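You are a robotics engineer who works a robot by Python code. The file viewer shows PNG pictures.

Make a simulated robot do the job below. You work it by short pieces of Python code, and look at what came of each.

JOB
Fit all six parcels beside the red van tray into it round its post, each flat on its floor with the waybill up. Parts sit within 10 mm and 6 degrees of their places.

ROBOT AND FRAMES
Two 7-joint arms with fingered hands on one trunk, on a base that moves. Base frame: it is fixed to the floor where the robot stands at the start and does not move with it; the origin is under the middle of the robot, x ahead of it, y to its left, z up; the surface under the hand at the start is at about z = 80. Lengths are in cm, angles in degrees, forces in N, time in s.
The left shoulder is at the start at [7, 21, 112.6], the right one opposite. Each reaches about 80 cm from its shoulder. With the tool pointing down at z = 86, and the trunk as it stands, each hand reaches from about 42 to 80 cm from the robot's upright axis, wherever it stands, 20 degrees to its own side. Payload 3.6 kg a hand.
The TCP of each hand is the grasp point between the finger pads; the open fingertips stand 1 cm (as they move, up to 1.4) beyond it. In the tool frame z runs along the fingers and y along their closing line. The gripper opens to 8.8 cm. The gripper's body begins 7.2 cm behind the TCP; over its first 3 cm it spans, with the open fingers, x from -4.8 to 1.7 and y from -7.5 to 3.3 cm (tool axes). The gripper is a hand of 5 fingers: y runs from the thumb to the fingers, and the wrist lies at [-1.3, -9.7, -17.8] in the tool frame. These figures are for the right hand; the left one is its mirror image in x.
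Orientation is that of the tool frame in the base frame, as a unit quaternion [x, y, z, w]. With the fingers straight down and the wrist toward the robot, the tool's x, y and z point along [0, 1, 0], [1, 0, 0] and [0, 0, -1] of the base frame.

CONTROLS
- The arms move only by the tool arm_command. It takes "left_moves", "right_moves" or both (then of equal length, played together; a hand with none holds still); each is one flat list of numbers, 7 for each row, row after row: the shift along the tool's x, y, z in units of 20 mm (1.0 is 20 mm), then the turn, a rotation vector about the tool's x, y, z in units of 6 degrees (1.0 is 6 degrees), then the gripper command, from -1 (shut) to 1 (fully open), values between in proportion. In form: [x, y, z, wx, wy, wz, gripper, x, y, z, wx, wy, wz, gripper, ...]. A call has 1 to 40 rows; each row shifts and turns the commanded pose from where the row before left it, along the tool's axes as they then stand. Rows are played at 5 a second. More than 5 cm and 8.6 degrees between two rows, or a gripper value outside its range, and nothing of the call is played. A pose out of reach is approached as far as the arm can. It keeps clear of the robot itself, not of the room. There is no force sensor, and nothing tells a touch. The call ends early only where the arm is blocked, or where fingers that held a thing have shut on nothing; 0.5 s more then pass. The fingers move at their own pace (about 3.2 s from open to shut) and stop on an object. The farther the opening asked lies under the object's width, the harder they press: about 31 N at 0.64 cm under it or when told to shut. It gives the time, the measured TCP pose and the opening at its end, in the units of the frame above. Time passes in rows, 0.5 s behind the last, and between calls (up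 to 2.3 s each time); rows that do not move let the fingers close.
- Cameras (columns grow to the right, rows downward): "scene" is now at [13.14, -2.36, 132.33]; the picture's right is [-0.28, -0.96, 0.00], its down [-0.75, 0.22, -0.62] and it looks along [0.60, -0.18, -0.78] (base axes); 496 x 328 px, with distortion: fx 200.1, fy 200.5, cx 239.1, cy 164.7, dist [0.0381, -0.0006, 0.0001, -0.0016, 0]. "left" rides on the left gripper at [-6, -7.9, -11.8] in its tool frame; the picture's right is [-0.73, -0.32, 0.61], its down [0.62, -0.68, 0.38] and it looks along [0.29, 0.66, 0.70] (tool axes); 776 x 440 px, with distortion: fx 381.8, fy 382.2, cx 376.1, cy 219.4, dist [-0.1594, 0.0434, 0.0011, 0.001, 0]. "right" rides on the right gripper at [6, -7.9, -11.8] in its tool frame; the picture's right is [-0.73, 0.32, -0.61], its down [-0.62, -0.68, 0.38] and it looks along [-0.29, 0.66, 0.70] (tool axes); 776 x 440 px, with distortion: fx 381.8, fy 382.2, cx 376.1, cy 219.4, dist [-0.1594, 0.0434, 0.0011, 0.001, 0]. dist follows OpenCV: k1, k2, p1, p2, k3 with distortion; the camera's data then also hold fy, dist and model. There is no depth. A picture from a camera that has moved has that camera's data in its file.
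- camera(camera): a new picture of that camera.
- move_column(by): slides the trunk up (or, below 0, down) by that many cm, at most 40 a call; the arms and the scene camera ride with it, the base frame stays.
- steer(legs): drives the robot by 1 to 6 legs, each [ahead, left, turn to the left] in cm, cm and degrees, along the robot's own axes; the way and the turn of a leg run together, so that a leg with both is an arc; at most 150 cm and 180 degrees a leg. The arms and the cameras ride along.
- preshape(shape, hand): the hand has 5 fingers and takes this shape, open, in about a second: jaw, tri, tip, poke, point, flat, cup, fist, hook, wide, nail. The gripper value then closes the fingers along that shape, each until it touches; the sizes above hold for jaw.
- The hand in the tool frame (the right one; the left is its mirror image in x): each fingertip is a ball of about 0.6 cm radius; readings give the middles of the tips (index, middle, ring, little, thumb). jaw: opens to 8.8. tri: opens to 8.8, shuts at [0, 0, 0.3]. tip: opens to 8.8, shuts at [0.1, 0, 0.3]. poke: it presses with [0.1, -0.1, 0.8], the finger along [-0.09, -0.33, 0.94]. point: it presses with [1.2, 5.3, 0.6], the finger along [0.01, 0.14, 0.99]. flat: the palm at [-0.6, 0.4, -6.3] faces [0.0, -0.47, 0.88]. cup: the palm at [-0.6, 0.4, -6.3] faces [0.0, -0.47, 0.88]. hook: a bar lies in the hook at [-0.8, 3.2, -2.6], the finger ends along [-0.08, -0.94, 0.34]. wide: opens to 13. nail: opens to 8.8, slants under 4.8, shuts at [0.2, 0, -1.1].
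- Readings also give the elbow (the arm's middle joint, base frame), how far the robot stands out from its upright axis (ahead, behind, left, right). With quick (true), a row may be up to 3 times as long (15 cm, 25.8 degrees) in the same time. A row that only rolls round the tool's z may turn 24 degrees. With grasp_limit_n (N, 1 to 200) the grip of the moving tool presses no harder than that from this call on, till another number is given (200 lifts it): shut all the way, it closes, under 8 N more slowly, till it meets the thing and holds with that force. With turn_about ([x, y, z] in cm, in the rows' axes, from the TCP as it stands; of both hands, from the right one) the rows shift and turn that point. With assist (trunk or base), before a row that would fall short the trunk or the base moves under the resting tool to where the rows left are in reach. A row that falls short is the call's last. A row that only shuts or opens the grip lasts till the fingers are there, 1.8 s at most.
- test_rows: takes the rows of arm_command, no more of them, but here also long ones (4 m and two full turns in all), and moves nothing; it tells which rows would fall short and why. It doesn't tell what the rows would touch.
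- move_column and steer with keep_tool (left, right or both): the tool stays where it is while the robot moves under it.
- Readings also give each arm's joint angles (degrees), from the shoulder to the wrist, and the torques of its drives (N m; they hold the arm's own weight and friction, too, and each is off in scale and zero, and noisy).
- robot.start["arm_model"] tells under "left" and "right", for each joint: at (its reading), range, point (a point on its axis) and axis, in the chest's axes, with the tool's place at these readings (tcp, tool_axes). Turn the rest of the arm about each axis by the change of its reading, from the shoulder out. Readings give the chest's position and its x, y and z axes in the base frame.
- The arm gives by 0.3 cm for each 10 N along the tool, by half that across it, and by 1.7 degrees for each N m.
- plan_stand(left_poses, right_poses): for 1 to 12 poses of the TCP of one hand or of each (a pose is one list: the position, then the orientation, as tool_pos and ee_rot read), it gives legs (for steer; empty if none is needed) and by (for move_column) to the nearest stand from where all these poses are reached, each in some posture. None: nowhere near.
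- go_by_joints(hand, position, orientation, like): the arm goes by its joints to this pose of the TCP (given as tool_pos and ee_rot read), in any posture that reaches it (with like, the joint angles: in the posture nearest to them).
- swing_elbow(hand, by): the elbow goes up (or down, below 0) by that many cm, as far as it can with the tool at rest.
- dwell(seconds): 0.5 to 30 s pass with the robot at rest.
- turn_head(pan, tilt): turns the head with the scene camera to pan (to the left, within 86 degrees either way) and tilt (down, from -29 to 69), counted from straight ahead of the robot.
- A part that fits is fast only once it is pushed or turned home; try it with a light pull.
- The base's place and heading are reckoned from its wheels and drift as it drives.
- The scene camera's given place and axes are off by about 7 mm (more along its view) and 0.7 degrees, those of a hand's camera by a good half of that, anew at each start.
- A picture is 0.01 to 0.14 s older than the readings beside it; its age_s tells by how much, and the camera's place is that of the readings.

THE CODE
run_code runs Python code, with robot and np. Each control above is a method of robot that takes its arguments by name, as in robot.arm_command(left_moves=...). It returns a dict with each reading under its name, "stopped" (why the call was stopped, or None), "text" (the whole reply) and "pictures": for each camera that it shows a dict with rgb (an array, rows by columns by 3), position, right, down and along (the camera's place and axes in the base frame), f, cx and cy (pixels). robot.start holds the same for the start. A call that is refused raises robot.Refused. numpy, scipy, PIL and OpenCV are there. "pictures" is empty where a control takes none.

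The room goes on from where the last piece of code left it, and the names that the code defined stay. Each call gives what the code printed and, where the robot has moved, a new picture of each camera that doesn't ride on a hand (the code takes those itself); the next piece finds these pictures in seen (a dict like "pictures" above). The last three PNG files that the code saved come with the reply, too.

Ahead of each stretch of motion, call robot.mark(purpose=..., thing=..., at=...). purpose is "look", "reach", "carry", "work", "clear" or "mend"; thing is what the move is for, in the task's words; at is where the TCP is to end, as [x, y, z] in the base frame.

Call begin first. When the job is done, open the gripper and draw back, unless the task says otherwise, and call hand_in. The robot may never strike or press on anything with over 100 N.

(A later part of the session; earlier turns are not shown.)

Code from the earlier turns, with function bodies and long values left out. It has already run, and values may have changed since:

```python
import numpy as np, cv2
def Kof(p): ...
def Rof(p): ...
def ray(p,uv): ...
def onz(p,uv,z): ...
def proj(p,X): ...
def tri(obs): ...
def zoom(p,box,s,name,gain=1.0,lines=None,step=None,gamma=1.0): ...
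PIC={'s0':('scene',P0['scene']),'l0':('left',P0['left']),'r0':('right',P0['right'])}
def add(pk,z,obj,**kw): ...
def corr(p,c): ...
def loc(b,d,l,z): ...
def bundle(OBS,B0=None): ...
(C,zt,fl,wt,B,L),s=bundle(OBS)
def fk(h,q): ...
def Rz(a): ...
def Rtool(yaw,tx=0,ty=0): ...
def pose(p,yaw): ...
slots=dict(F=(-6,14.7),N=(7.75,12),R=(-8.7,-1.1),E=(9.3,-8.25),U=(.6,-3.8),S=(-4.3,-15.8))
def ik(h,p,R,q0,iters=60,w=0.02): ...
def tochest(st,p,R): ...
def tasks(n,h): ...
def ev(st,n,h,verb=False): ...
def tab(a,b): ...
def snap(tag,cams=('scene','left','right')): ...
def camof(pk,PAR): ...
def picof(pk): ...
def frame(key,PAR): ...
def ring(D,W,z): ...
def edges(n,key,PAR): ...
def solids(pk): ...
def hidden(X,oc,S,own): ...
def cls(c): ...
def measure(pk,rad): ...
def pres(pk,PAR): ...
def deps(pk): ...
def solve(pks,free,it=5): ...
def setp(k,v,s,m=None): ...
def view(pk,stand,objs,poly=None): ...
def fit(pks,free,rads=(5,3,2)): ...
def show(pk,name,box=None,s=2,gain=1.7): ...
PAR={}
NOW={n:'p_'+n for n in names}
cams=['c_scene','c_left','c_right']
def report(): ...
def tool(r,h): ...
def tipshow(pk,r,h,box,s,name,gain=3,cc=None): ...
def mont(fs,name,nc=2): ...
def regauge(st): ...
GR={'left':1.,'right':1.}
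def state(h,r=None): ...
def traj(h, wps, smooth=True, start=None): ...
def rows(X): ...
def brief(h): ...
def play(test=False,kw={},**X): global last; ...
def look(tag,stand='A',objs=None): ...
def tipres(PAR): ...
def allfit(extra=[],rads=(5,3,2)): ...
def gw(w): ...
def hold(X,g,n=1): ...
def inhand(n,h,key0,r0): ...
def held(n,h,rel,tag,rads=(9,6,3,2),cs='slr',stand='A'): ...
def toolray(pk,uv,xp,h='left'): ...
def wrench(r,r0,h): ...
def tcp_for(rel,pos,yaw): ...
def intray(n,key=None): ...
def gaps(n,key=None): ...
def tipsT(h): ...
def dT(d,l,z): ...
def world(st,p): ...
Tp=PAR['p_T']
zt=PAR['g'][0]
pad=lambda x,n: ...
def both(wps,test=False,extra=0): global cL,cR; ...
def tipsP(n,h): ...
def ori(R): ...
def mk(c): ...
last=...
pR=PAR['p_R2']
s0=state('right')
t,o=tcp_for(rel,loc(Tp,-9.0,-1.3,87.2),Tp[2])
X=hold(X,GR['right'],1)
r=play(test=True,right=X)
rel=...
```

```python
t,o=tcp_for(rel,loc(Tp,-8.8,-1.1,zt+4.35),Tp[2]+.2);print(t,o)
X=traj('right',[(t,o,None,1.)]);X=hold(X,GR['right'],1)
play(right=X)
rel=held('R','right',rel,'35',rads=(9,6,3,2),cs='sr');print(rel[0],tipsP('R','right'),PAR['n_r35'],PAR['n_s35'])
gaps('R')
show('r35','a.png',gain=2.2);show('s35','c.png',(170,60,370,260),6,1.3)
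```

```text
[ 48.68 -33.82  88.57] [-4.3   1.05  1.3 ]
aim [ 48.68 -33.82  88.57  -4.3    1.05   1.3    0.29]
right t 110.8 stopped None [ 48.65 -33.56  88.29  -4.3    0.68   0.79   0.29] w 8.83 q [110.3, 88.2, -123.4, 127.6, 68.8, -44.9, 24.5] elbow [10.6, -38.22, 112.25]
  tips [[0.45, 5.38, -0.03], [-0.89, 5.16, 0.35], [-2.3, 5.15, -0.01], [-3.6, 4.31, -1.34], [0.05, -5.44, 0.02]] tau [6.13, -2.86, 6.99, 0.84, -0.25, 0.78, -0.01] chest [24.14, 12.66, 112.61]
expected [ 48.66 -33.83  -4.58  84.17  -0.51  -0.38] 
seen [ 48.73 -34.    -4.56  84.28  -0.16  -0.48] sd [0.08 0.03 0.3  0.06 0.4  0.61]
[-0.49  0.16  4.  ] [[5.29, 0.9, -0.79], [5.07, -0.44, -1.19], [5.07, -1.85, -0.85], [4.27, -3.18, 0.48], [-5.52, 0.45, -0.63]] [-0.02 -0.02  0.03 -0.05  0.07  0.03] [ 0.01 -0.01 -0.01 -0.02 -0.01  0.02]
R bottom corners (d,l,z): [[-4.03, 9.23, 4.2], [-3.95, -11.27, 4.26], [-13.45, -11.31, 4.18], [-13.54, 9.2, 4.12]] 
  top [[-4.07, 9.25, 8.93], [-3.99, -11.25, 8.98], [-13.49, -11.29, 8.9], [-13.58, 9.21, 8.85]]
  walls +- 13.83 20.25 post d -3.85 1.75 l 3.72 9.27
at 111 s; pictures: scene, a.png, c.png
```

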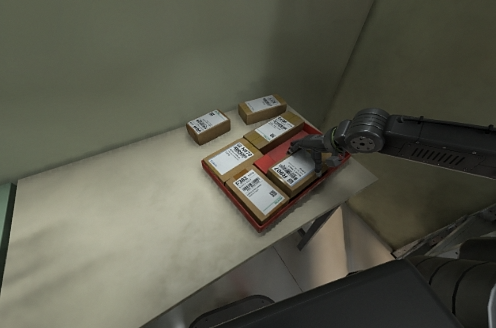

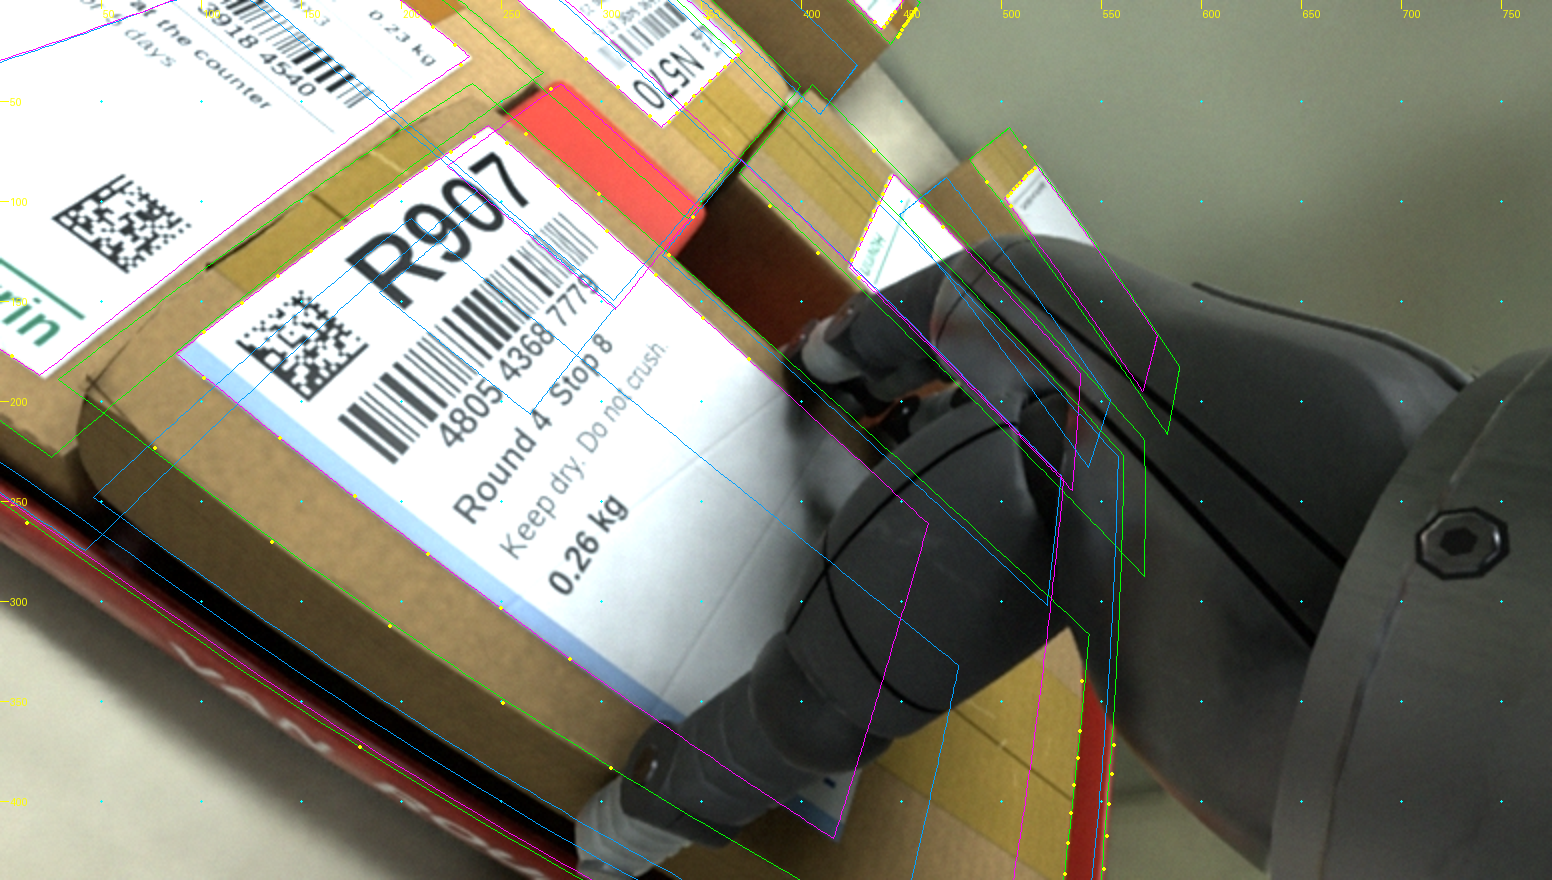

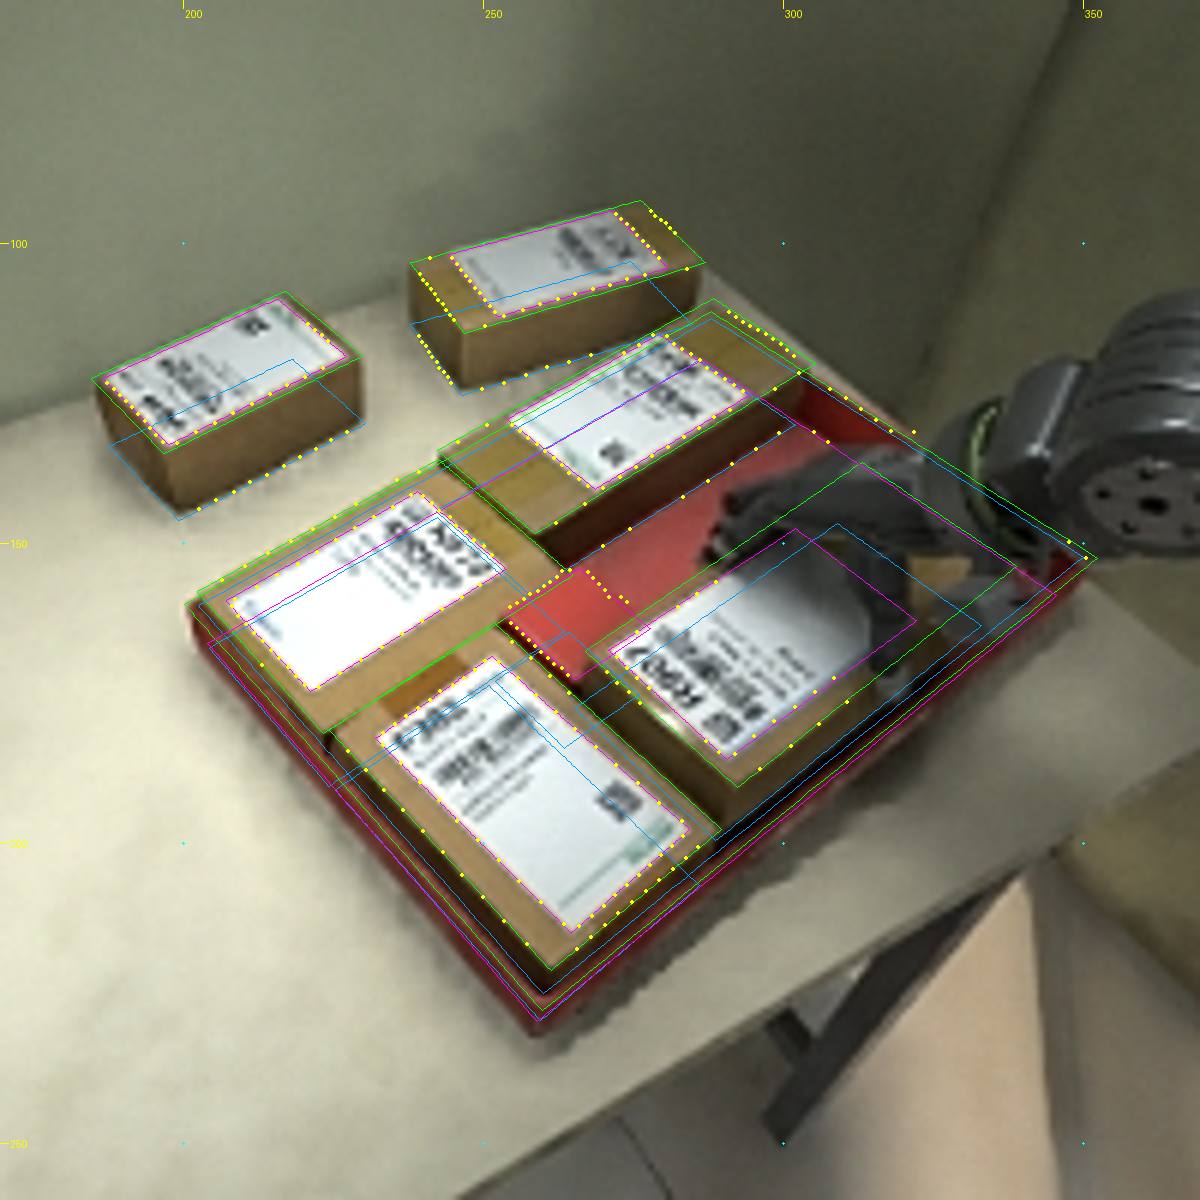

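```python
s0=state('right')
t1,o1=tcp_for(rel,loc(Tp,-8.76,-1.0,zt+2.6),Tp[2]+.2);t,o=tcp_for(rel,loc(Tp,-9.06,-.8,zt+.46),Tp[2])
X=traj('right',[(t1,(s0[3:6]+o)/2,None,.8),(t,o,None,.8)]);X=hold(X,GR['right'],1)
play(right=X)
rel=held('R','right',rel,'36',rads=(9,6,3,2),cs='sr');print(rel[0],tipsP('R','right'),PAR['n_r36'],PAR['n_s36'])
gaps('R')
show('r36','a.png',gain=1.7);show('s36','c.png',(170,60,370,260),6,1.3)
B['S'][:3]=PAR['p_S'];B['U'][:3]=PAR['p_U'];slots['S']=(-3,-15.8);T=np.r_[Tp]
out=[]
for a in (18,20,22):
  for b in (-14,-9,-4,1,6,11):
    for hd in (-26,-18,-10,-2,6):
      for dz in (0,8):
        st_=(*tab(a,b),hd,dz)
        out.append(((a,b,hd,dz),np.round([ev(st_,n,'right') for n in 'SU'])))
out.sort(key=lambda o:-min(o[1]))
for o_ in out[:12]: print(o_)
for o_ in [o_ for o_ in out if o_[0][3]==0][:10]: print(o_)
```

```text
aim [ 48.39 -33.31  84.56  -4.53   1.16   0.94   0.29]
right t 112.9 stopped None [ 48.39 -33.49  84.84  -4.3    1.34   1.25   0.29] w 8.91 q [105.1, 86.3, -125.8, 126.0, 62.6, -39.3, 28.3] elbow [11.33, -38.37, 112.04]
  tips [[0.5, 5.18, 0.14], [-0.98, 5.15, 0.31], [-2.32, 4.99, 0.13], [-3.6, 4.31, -1.34], [0.05, -5.44, 0.02]] tau [6.41, -2.59, 6.48, 0.8, -0.05, 0.58, 0.01] chest [24.12, 12.68, 112.62]
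expected [ 48.43 -33.89  -4.56  80.83   0.3    0.18] 
seen [ 48.43 -33.7   -4.8   80.45   0.33  -1.67] sd [0.1  0.02 0.34 0.07 0.49 0.83]
[-0.3   0.16  4.38] [[5.23, 0.77, -0.74], [5.2, -0.7, -0.94], [5.06, -2.05, -0.77], [4.47, -3.36, 0.71], [-5.37, 0.23, -0.07]] [ 0.02  0.02  0.11 -0.09  0.04  0.01] [ 0.04 -0.04  0.01 -0.01 -0.01  0.06]
R bottom corners (d,l,z): [[-4.31, 9.49, 0.55], [-4.31, -11.01, 0.44], [-13.82, -11.01, 0.16], [-13.82, 9.49, 0.28]] 
  top [[-4.45, 9.47, 5.28], [-4.45, -11.04, 5.16], [-13.96, -11.03, 4.88], [-13.95, 9.47, 5.0]]
  walls +- 13.83 20.25 post d -3.85 1.75 l 3.72 9.27
Traceback (most recent call last):
  File "code57", line 16, in <module>
    out.append(((a,b,hd,dz),np.round([ev(st_,n,'right') for n in 'SU'])))
                                      ~~^^^^^^^^^^^^^^^
  File "code6", line 26, in ev
    for p,y in tasks(n,h):
               ~~~~~^^^^^
  File "code6", line 23, in tasks
    return [([*B[n][:2],84.5],B[n][2]+sg*pk[n]),([*B[n][:2],93],B[n][2]+sg*pk[n]),(loc(T,*slots[n],93),T[2]+sg*pl[n]),(loc(T,*slots[n],85),T[2]+sg*pl[n])]
                                         ~~^^^
TypeError: string indices must be integers, not 'str'
at 113 s; pictures: scene, a.png, c.png
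```

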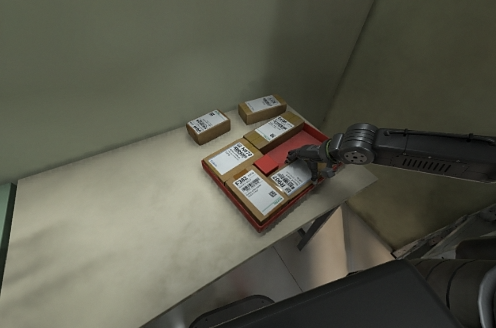

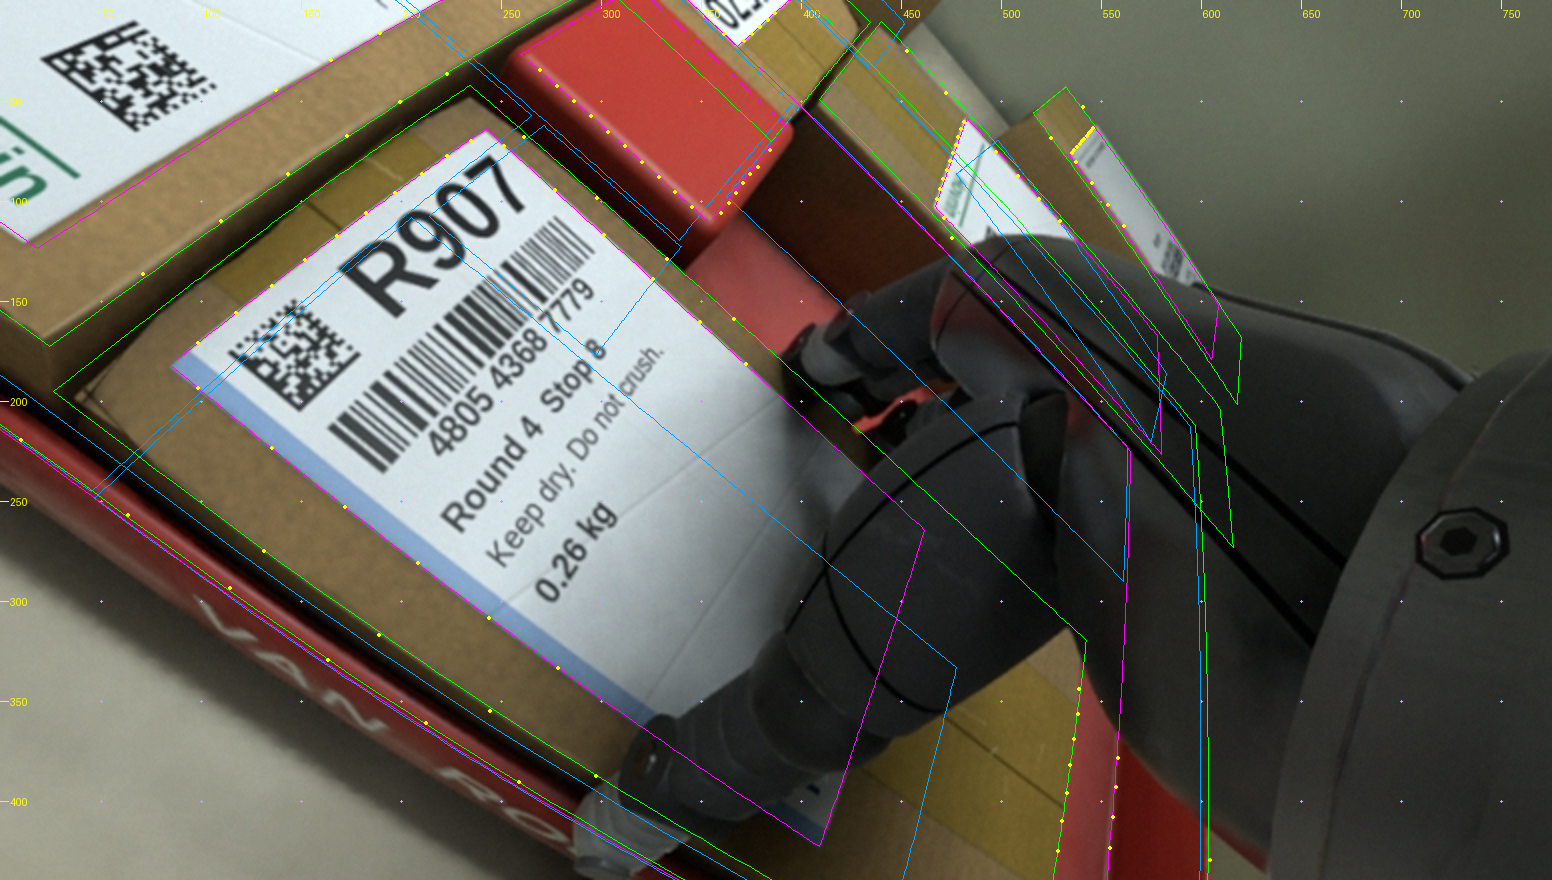

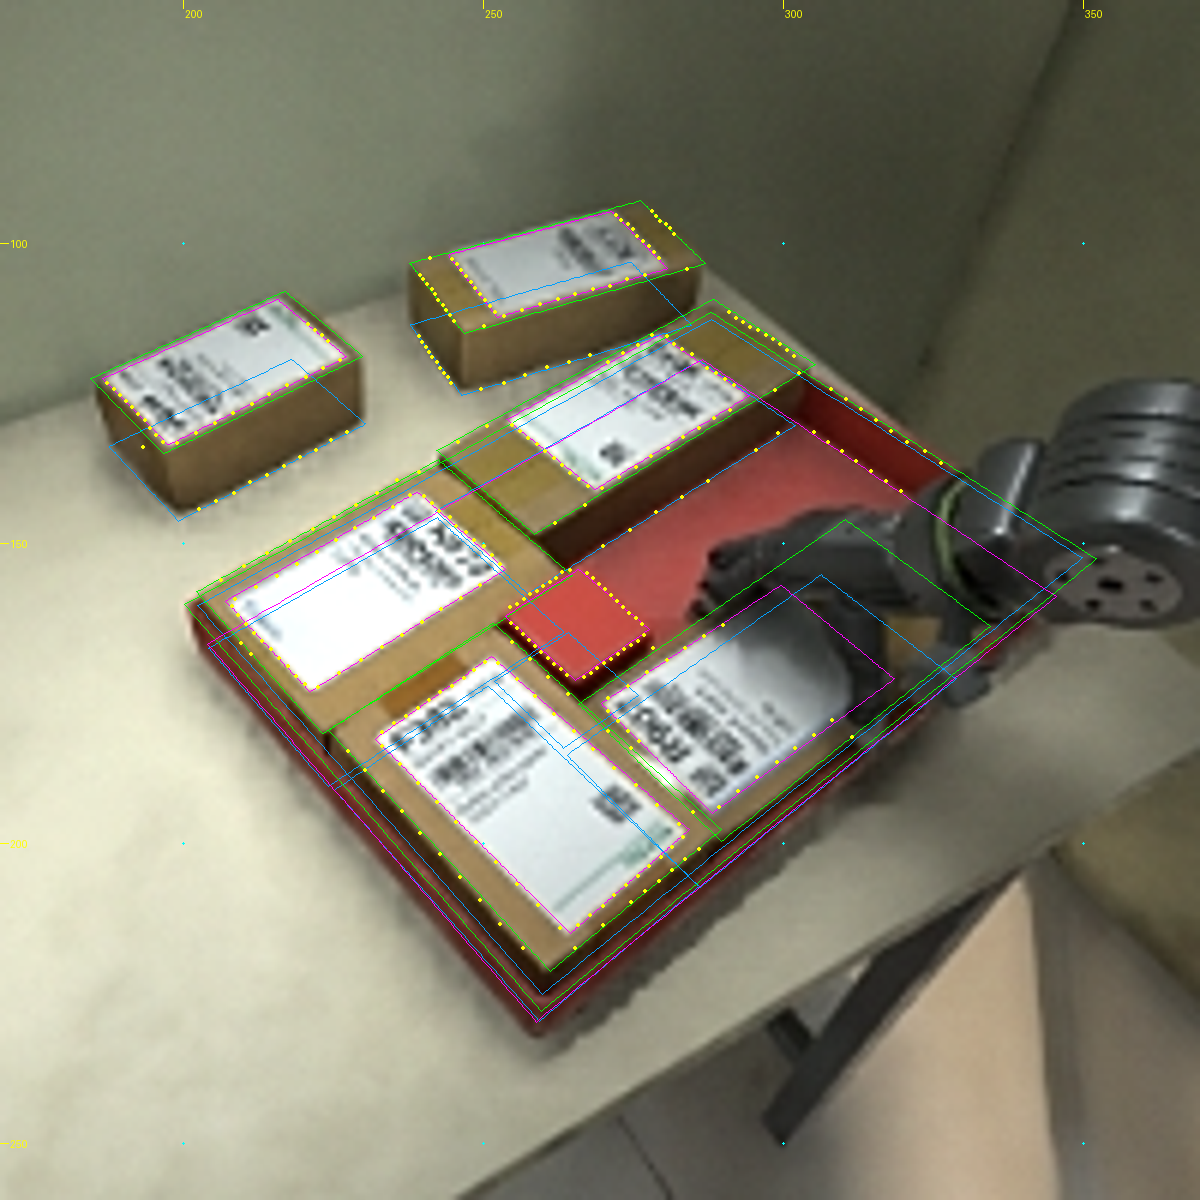

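```python
pk=dict(F=90,N=90,R=0,E=0,U=0,S=0)
q=picof('l16')
for uv in ((668,141),(590,65)): p=onz(q,uv,0);print('rack foot',p,Rz(14)@p)
out=[]
for a in (18,20,22):
  for b in (-14,-9,-4,1,6,11):
    for hd in (-26,-18,-10,-2,6):
      for dz in (0,8):
        st_=(*tab(a,b),hd,dz)
        out.append(((a,b,hd,dz),np.round([ev(st_,n,'right') for n in 'SU'])))
out.sort(key=lambda o:-min(o[1]))
for o_ in out[:8]: print(o_)
for o_ in [o_ for o_ in out if o_[0][3]==0][:10]: print(o_)
zoom(PIC['s13'][1],(250,0,496,328),4,'a.png',1.8,gamma=.7)
```

```text
rack foot [  3.63 -53.15  -0.  ] [ 16.38 -50.7   -0.  ]
rack foot [ -5.36 -89.05   0.  ] [ 16.34 -87.7    0.  ]
((20, -9, -10, 8), array([14., 12.]))
((22, -4, -18, 8), array([11., 13.]))
((18, -9, -2, 8), array([15., 10.]))
((18, -4, -2, 8), array([11., 10.]))
((20, -4, -10, 8), array([10., 11.]))
((22, -9, -18, 0), array([ 9., 11.]))
((18, -14, -2, 0), array([11.,  8.]))
((18, -9, -10, 0), array([ 8., 12.]))
((22, -9, -18, 0), array([ 9., 11.]))
((18, -14, -2, 0), array([11.,  8.]))
((18, -9, -10, 0), array([ 8., 12.]))
((20, -9, -10, 0), array([8., 8.]))
((22, -14, -10, 0), array([13.,  7.]))
((18, -9, -2, 0), array([6., 6.]))
((18, 1, -2, 0), array([6., 8.]))
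((20, -4, -18, 0), array([ 6., 14.]))
((22, -4, -18, 0), array([ 6., 10.]))
((18, -4, -10, 0), array([ 4., 12.]))
at 113 s; pictures: a.png
```

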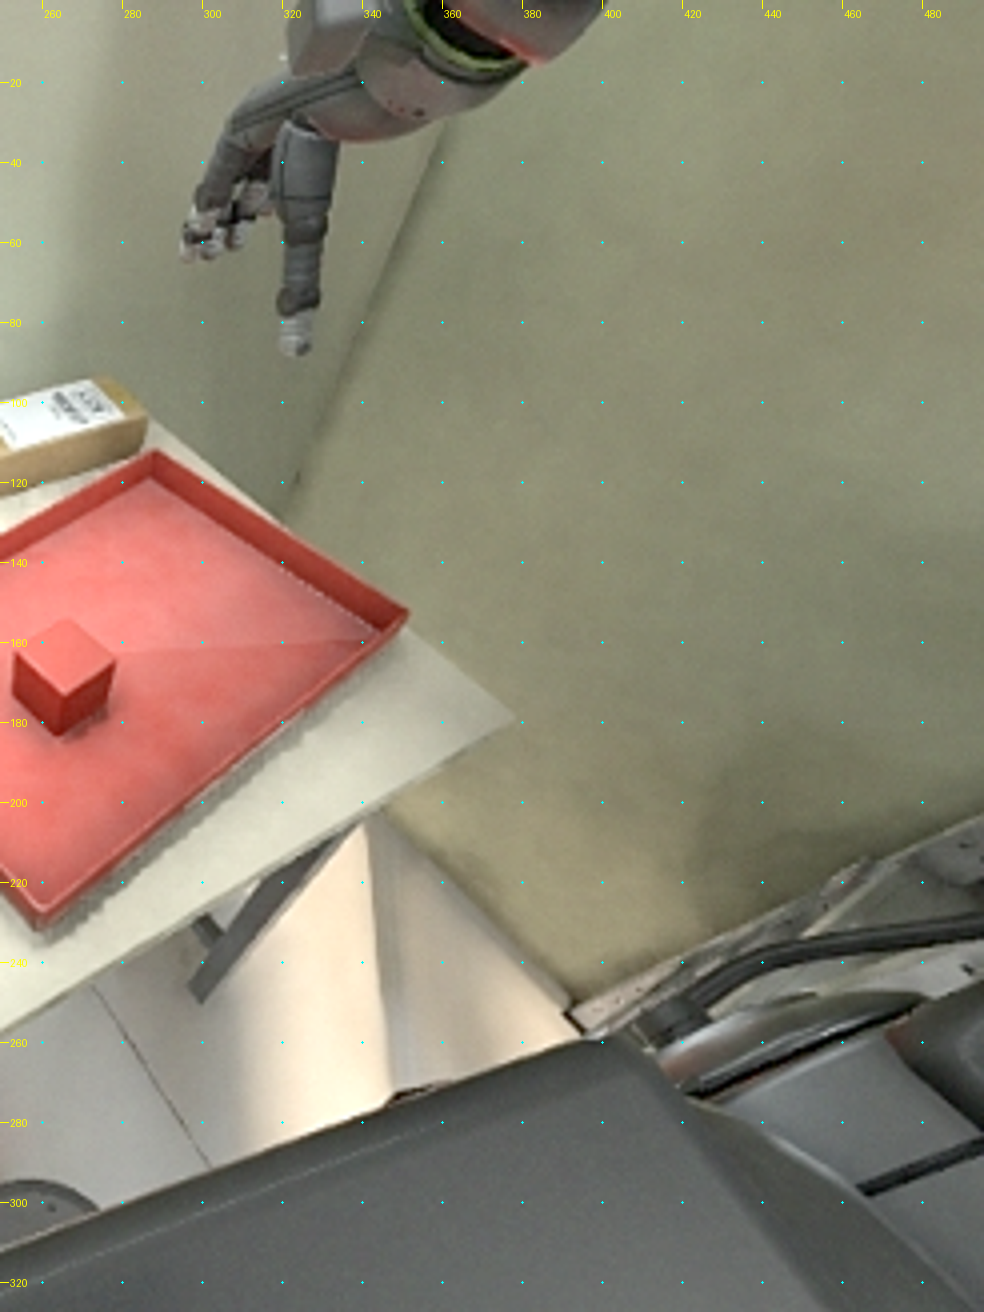

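```python
def rackdist(st_,q):
    pts=fk('right',q)[2];P_=np.array([Rz(14)@world(st_,p) for p in np.r_[np.linspace(pts[1],pts[3],6),np.linspace(pts[3],pts[5],6)]])
    return np.hypot(np.maximum(P_[:,0]-18.5,0),np.maximum(P_[:,1]+48.5,0)).min(),P_[5]
for cand in ((20,-4,-18,0),(21,-5,-14,0),(21,-2,-10,0),(20,-4,-10,5),(21,1,-6,5)):
    st_=(*tab(*cand[:2]),*cand[2:]);print(cand)
    for n in 'SU':
        q=[85,40,-95,70,80,-50,30]
        for p,y in tasks(n,'right'):
            q,e,m=ik('right',*tochest(st_,p,Rtool(y)),q);print('  ',n,q.round(),round(e,3),round(m),*rackdist(st_,q))
```

```text
(20, -4, -18, 0)
   S [ 75.  27. -80.  54.  57. -53.  35.] 0.0 28 23.761200465941208 [ 52.15 -38.75 105.61]
   S [ 86.  30. -86.  59.  66. -59.  35.] 0.0 22 23.570485436630182 [ 52.35 -39.98 110.91]
   S [ 101.   65. -107.   94.  131.  -75.  -83.] 0.001 6 16.178686632815754 [ 38.69 -53.06 114.58]
   S [ 81.  64. -95.  91. 124. -71. -87.] 0.0 10 16.540062092287258 [ 39.2  -52.73 109.71]
   U [ 76.  -4. -81.  34.  55. -52.  33.] 0.0 19 24.06819138375807 [ 55.17 -22.23 105.88]
   U [ 86.  -1. -85.  42.  64. -59.  35.] 0.0 22 24.068191680080655 [ 55.99 -24.02 110.83]
   U [  97.   57. -102.  130.   55.  -66.   68.] 0.0 14 18.692105286102528 [ 42.34 -50.98 114.32]
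   U [ 77.  57. -96. 127.  40. -64.  69.] 0.0 17 18.763597998915536 [ 42.33 -50.66 108.1 ]
(21, -5, -14, 0)
   S [ 75.  36. -83.  66.  55. -54.  43.] 0.0 27 24.090091364730757 [ 53.34 -41.85 106.07]
   S [ 87.  39. -89.  70.  64. -60.  43.] 0.0 21 23.956117103895572 [ 53.52 -42.82 111.49]
   S [  99.   74. -104.  101.  128.  -75.  -79.] 0.001 6 16.92900231789267 [ 39.11 -54.6  113.65]
   S [ 75.  72. -90.  98. 122. -70. -84.] 0.0 11 17.311240201013153 [ 39.66 -54.23 109.5 ]
   U [ 77.   6. -85.  50.  53. -55.  44.] 0.0 26 24.33913171124705 [ 57.8  -26.19 105.81]
   U [ 88.   8. -91.  55.  64. -60.  45.] 0.0 21 24.339127753907228 [ 58.5  -27.35 111.62]
   U [  99.   63. -104.  135.   53.  -68.   72.] 0.0 9 19.98099553159209 [ 44.3  -51.89 114.43]
   U [ 77.  62. -97. 132.  37. -66.  73.] 0.0 12 20.072975840469702 [ 44.35 -51.59 108.34]
(21, -2, -10, 0)
   S [ 73.  46. -80.  70.  57. -53.  41.] 0.0 28 27.158150488003713 [ 52.99 -40.96 106.17]
   S [ 86.  48. -87.  73.  65. -59.  40.] 0.0 22 27.020401095538567 [ 53.08 -41.86 111.21]
   S [ 108.   82. -113.  100.  129.  -78.  -84.] 0.001 3 18.0872209277211 [ 38.22 -51.9  113.62]
   S [ 72.  80. -87.  97. 124. -72. -89.] 0.0 9 18.65216931303342 [ 38.99 -51.58 110.2 ]
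   U [ 77.  19. -87.  62.  53. -56.  48.] 0.0 25 28.145677289911053 [ 58.9  -27.44 106.13]
   U [ 89.  20. -93.  66.  64. -60.  48.] 0.0 21 28.14566896772831 [ 59.43 -28.34 112.13]
   U [ 91.  76. -95. 138.  54. -68.  64.] 0.001 6 20.226621165085778 [ 41.49 -50.71 112.43]
   U [ 65.  74. -85. 135.  38. -64.  67.] 0.0 9 20.391286753699696 [ 41.59 -50.29 107.94]
(20, -4, -10, 5)
   S [ 66.  39. -76.  62.  51. -50.  41.] 0.0 31 25.532793944836783 [ 52.98 -40.07 108.02]
   S [ 78.  44. -82.  69.  59. -57.  41.] 0.0 24 25.259066133739374 [ 53.17 -41.88 112.92]
   S [ 81.  79. -91.  98. 124. -73. -84.] 0.0 8 17.525788534864585 [ 39.   -53.27 116.05]
   S [ 59.  74. -79.  93. 120. -67. -90.] 0.0 14 18.230281834271388 [ 39.94 -52.47 112.36]
   U [ 70.  10. -80.  48.  47. -52.  42.] 0.0 29 25.916315772214972 [ 57.3  -25.11 107.48]
   U [ 81.  15. -87.  57.  57. -58.  46.] 0.0 23 25.916340090564685 [ 58.53 -27.27 113.03]
   U [ 79.  70. -93. 135.  43. -67.  70.] 0.001 9 20.26376321041519 [ 43.11 -51.28 114.89]
   U [ 56.  66. -84. 128.  29. -63.  71.] 0.0 16 20.193579961710675 [ 42.63 -50.48 109.55]
(21, 1, -6, 5)
   S [ 63.  52. -74.  68.  55. -47.  38.] 0.0 34 30.198691761670645 [ 52.61 -38.49 108.7 ]
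   S [ 74.  57. -77.  74.  61. -56.  37.] 0.0 25 29.70654329362974 [ 52.44 -40.04 112.83]
   S [ 61.  89. -73.  96. 126. -77. -93.] 0.001 4 18.93069454010418 [ 38.03 -48.73 116.76]
   S [  46.   84.  -69.   90.  125.  -69. -100.] 0.0 12 20.345859010950395 [ 39.68 -48.09 114.22]
   U [ 69.  28. -81.  66.  47. -53.  48.] 0.0 28 32.029372516585596 [ 58.67 -26.8  107.65]
   U [ 81.  31. -88.  73.  57. -58.  49.] 0.0 23 32.02940603284063 [ 59.61 -28.39 113.53]
   U [ 57.  87. -73. 138.  45. -60.  62.] 0.0 6 19.601216556991034 [ 38.83 -48.49 116.  ]
   U [ 38.  82. -68. 131.  29. -53.  68.] 0.0 13 20.62762048506588 [ 39.95 -47.78 112.61]
at 113 s; pictures: none, as the robot has not moved
```

```python
A_=np.zeros((2,2));b_=np.zeros(2)
for k,uv in (('s0',(400,121)),('s0',(453,51)),('s13',(323,118)),('s13',(354,45)),('l16',(200,84))):
    q=picof(k);d=ray(q,uv)[:2];d/=np.linalg.norm(d);M=np.eye(2)-np.outer(d,d);A_+=M;b_+=M@q['position'][:2]
print('room corner',Rz(14)@np.r_[np.linalg.solve(A_,b_),0],'table far edge',Rz(14)@onz(picof('l19'),(550,92),zt),Rz(14)@onz(picof('r19'),(250,134),zt))
pS=PAR['p_S'];sB=np.r_[tab(20,-5),-17.];sA=np.array(last['robot x, y, heading'])
pre=loc(pS,-3,.5,90)
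preA=Rz(sA[2]-sB[2])@(pre-[*sB[:2],0])+[*sA[:2],0]
s0=state('right');s1=s0.copy();s1[6]=gw(11.)
X=np.r_[[s0,s1],traj('right',[(s0[:3]+[0,0,4],s0[3:6],None,2.),(preA,pS[2]+sA[2]-sB[2],gw(10.2),4.)],start=s1)[1:]]
r=play(test=True,right=X)
if 'every row is in reach' in r['text']:
    robot.mark(purpose='clear',thing='parcel R907',at=[float(v) for v in s0[:3]])
    play(right=X[:2])
    robot.mark(purpose='reach',thing='parcel L125',at=[float(v) for v in loc(pS,0,0,84.3)])
    play(right=X[1:])
    NOW['R']='p_Rin';setp('p_Rin',PAR['h_R36'][:3],[3,3,10]);look('37')
    print('elbow a,b',Rz(14)@last['right_elbow'])
    th=sB[2]-sA[2];v=Rz(-sA[2]-th/2)@np.r_[sB[:2]-sA[:2],0]/np.sinc(th/360);print(v,th)
    last=robot.steer(legs=[[float(v[0]),float(v[1]),float(th)]]);print(last['robot x, y, heading']);brief('right');brief('left')
    setp('o_B',[0,0,0],[1,1,1]);look('38','B')
    show('r38','a.png');show('s38','c.png',(100,60,420,300),4,1.3)
```

```text
room corner [ 107.57 -101.71    0.  ] table far edge [98.27 12.18 80.09] [98.1  21.98 80.09]
12 every row is in reach
right fingertips at the last pose, as now bent (base frame): [[80.5, -37.8, 89.7], [79.8, -39.0, 89.5], [79.0, -40.2, 89.7], [77.9, -41.0, 91.2], [70.9, -33.3, 89.8]]
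aim [ 48.39 -33.49  84.84  -4.3    1.34   1.25   0.69]
right t 114.3 stopped None [ 48.43 -33.29  84.81  -4.21   1.34   1.25   0.69] w 11.01 q [104.9, 86.2, -125.8, 126.0, 62.3, -39.1, 28.6] elbow [11.33, -38.37, 112.04]
  tips [[0.53, 6.03, -0.46], [-0.92, 6.2, -0.35], [-2.26, 6.12, -0.62], [-3.59, 5.59, -2.15], [-0.07, -6.11, -0.48]] tau [5.86, -2.14, 5.99, 0.66, -0.13, 0.46, 0.0] chest [24.12, 12.69, 112.61]
aim [ 75.76 -35.92  90.   -28.07   0.     0.     0.57]
right t 117.8 stopped None [ 75.78 -35.92  90.01 -28.25   0.35   0.08   0.57] w 10.05 q [96.6, 34.3, -110.8, 73.6, 70.9, -48.9, 52.8] elbow [38.15, -34.78, 114.65]
  tips [[0.49, 5.6, -0.11], [-0.87, 5.69, -0.13], [-2.34, 5.7, -0.28], [-3.64, 5.49, -2.14], [-0.04, -5.82, -0.2]] tau [15.0, -0.03, 6.3, -1.23, -0.22, 0.43, -0.06] chest [24.25, 12.63, 112.64]
elbow a,b [ 45.43 -24.52 114.65]
[  2.86 -23.01   0.  ] 9.399999999999999
[18.41, -9.8, -17.3]
right t 120.0 stopped None [ 76.93 -49.67  89.72 -19.22   0.41   0.01   0.57] w 10.05 q [96.6, 34.4, -110.8, 73.7, 70.8, -48.9, 52.9] elbow [39.58, -54.38, 114.51]
  tips [[0.49, 5.6, -0.11], [-0.87, 5.69, -0.13], [-2.34, 5.7, -0.28], [-3.64, 5.49, -2.14], [-0.04, -5.82, -0.2]] tau [15.58, 0.07, 6.07, -0.84, -0.36, 0.37, 0.04] chest [18.47, -9.82, 112.6]
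left t 120.0 stopped None [ 70.6   16.67  95.87   9.21   0.56 -19.07  -0.15] w 5.43 q [121.5, 107.0, -115.6, 127.2, 67.8, -62.2, 58.2] elbow [35.37, 38.32, 108.15]
  tips [[-0.55, 3.3, 0.32], [0.91, 3.3, 0.33], [2.32, 3.3, 0.0], [3.61, 3.53, -1.04], [0.08, -3.34, 0.23]] tau [2.97, -4.84, 5.94, 0.98, -0.31, 0.3, -0.13] chest [18.47, -9.82, 112.6]
at 120 s; pictures: scene, a.png, c.png
```

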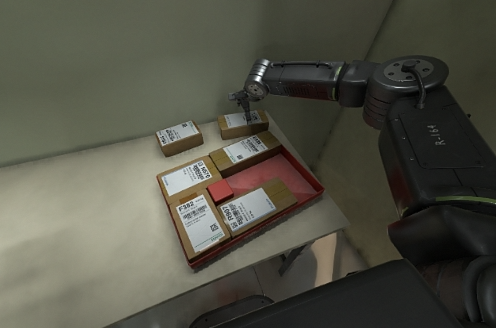

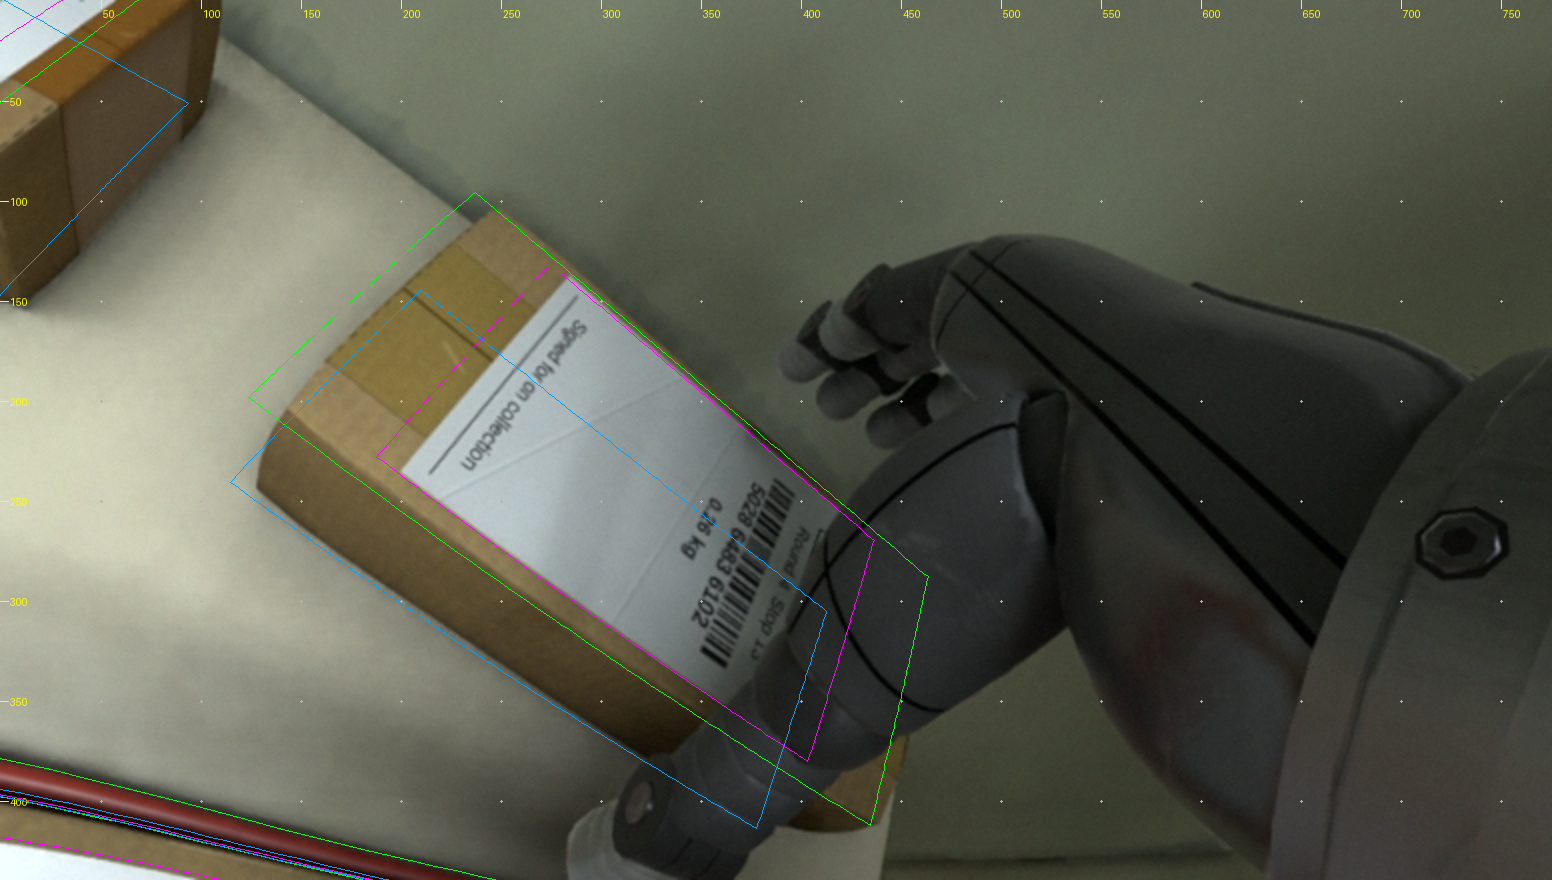

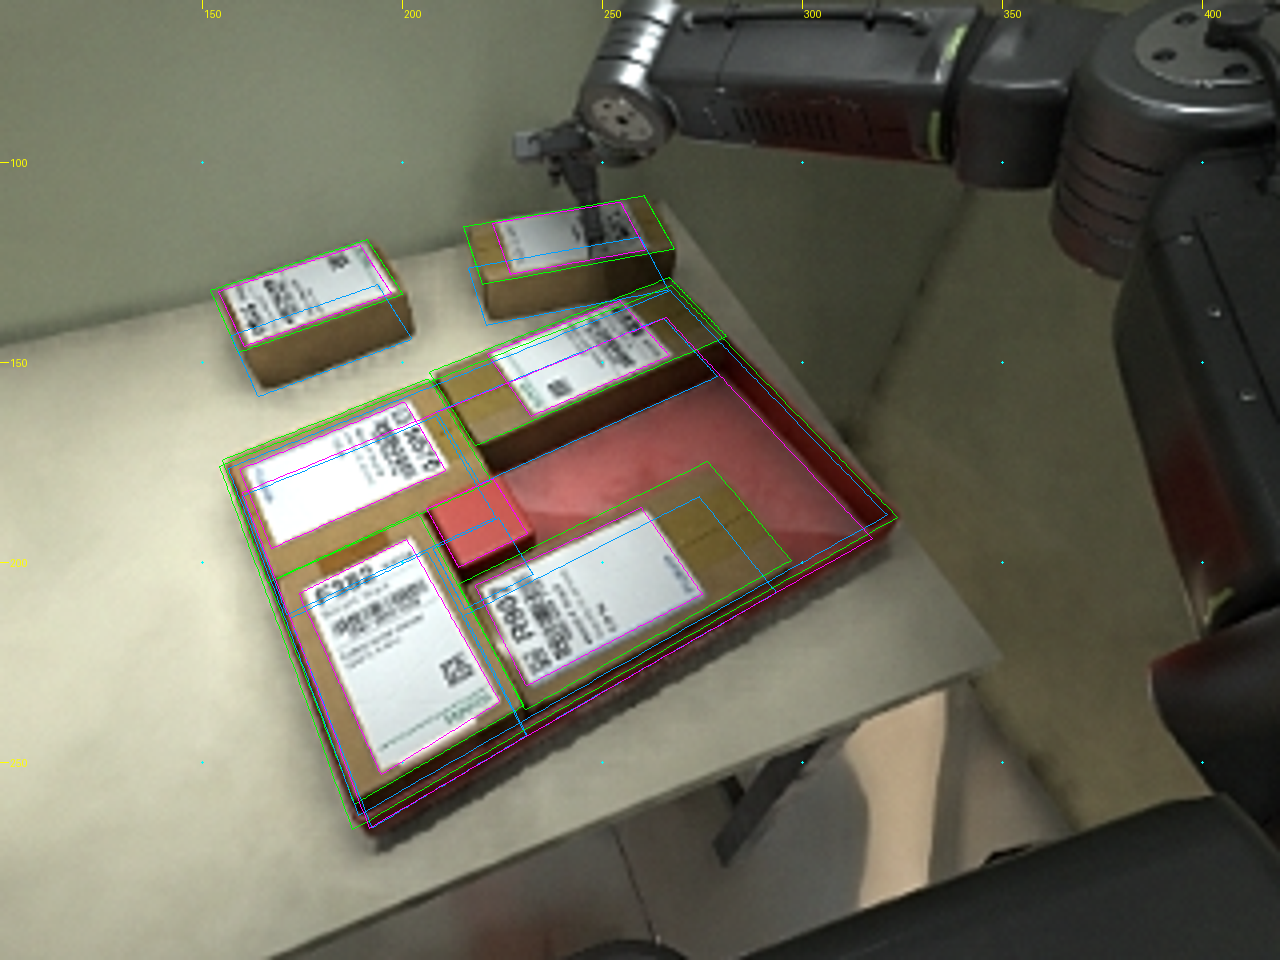

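```python
fit(['s38'],['o_B'],(8,6,4));fit(['s38','r38'],['o_B','n_s38','n_r38'],(8,5,3));print(PAR['o_B'])
pks=['s0','l0','r0','s1','l1','r1','l2','l13','s13','r13','l16','r16','l19','r19','r24','r31','s37','r37','s38','r38','l22','r22']
sd=allfit(['p_N4','h_F16','p_Fin','p_Nin','p_Ein','p_Rin','p_E2','p_R2','o_B','h_N22'],(5,3,2));print(PAR['o_B'])
regauge('B');report()
Tp=PAR['p_T'];zt=PAR['g'][0]
for n in 'FNER': gaps(n)
for k in cams+['d_S','d_U','l_S','n_r38','n_r37']: print(k,PAR[k],sd[k])
show('r38','a.png');show('r37','b.png');show('s38','c.png',(130,100,350,290),6,1.3)
```

```text
[-0.01  0.36  0.42]
[0.   0.41 0.29]
g [80.17  0.45  0.63] inner 27.65 40.51 H 3.8 post [5.59 5.55 6.16] gaps near far left right [ 9.97 12.09 10.97 23.99]
F [15.5  10.53  5.41] [-0.44 -0.16  1.69 13.03  7.62] [ 52.74 -18.62  -5.23]
N [16.5  11.5   4.82] [ 0.83 -0.55  0.61 13.02  7.6 ] [ 66.2  -22.73  85.37]
E [ 8.55 23.5   5.01] [ 0.03  0.22  0.16  7.61 13.02] [ 66.29 -43.02  -4.98]
R [ 9.51 20.49  4.64] [ 0.15  2.92 -1.54  7.61 13.02] [ 48.23 -33.98  -4.89]
U [ 8.56 14.5   5.57] [ 0.07  0.15  0.3   7.61 13.02] [ 85.93 -27.54  -5.01]
S [ 8.45 18.52  5.14] [ 0.15 -0.08 -0.11  7.62 13.04] [ 79.69 -51.16 -19.08]
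T [ 57.45 -34.12  -5.04]
F bottom corners (d,l,z): [[1.71, 20.26, 0.45], [1.68, 9.73, 0.45], [-13.82, 9.78, 0.45], [-13.79, 20.31, 0.45]] 
  top [[1.71, 20.26, 5.87], [1.68, 9.73, 5.87], [-13.82, 9.78, 5.87], [-13.79, 20.31, 5.87]]
  walls +- 13.83 20.25 post d -3.86 1.73 l 3.73 9.28
N bottom corners (d,l,z): [[1.9, 20.32, 0.45], [13.41, 20.4, 0.45], [13.52, 3.9, 0.45], [2.02, 3.82, 0.45]] 
  top [[1.9, 20.32, 5.28], [13.41, 20.4, 5.28], [13.52, 3.9, 5.28], [2.02, 3.82, 5.28]]
  walls +- 13.83 20.25 post d -3.86 1.73 l 3.73 9.28
E bottom corners (d,l,z): [[13.85, 3.66, 0.45], [13.87, -19.84, 0.45], [5.32, -19.85, 0.45], [5.29, 3.65, 0.45]] 
  top [[13.85, 3.66, 5.46], [13.87, -19.84, 5.46], [5.32, -19.85, 5.46], [5.29, 3.65, 5.46]]
  walls +- 13.83 20.25 post d -3.86 1.73 l 3.73 9.28
R bottom corners (d,l,z): [[-4.47, 9.59, 0.45], [-4.41, -10.91, 0.45], [-13.92, -10.93, 0.45], [-13.98, 9.56, 0.45]] 
  top [[-4.47, 9.59, 5.09], [-4.41, -10.91, 5.09], [-13.92, -10.93, 5.09], [-13.98, 9.56, 5.09]]
  walls +- 13.83 20.25 post d -3.86 1.73 l 3.73 9.28
c_scene [-0.28 -0.33 -1.65 -0.22 -0.16 -0.13] [0.11 0.12 0.12 0.1  0.09 0.08]
c_left [ 0.18  0.1  -0.1   0.21  0.1  -0.01] [0.06 0.06 0.1  0.07 0.07 0.08]
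c_right [ 0.15  0.47  0.39  0.05 -0.14 -0.02] [0.06 0.06 0.1  0.07 0.07 0.07]
d_S [ 8.45 18.52  5.14] [0.15 0.07 0.04]
d_U [ 8.56 14.5   5.57] [0.06 0.03 0.03]
l_S [ 0.15 -0.08 -0.11  7.62 13.04] [0.08 0.03 0.35 0.03 0.03]
n_r38 [-0.01  0.   -0.01 -0.    0.02 -0.  ] [0.06 0.06 0.05 0.09 0.09 0.09]
n_r37 [-0.07 -0.    0.05 -0.01  0.06  0.04] [0.04 0.04 0.04 0.08 0.08 0.07]
at 120 s; pictures: a.png, b.png, c.png
```

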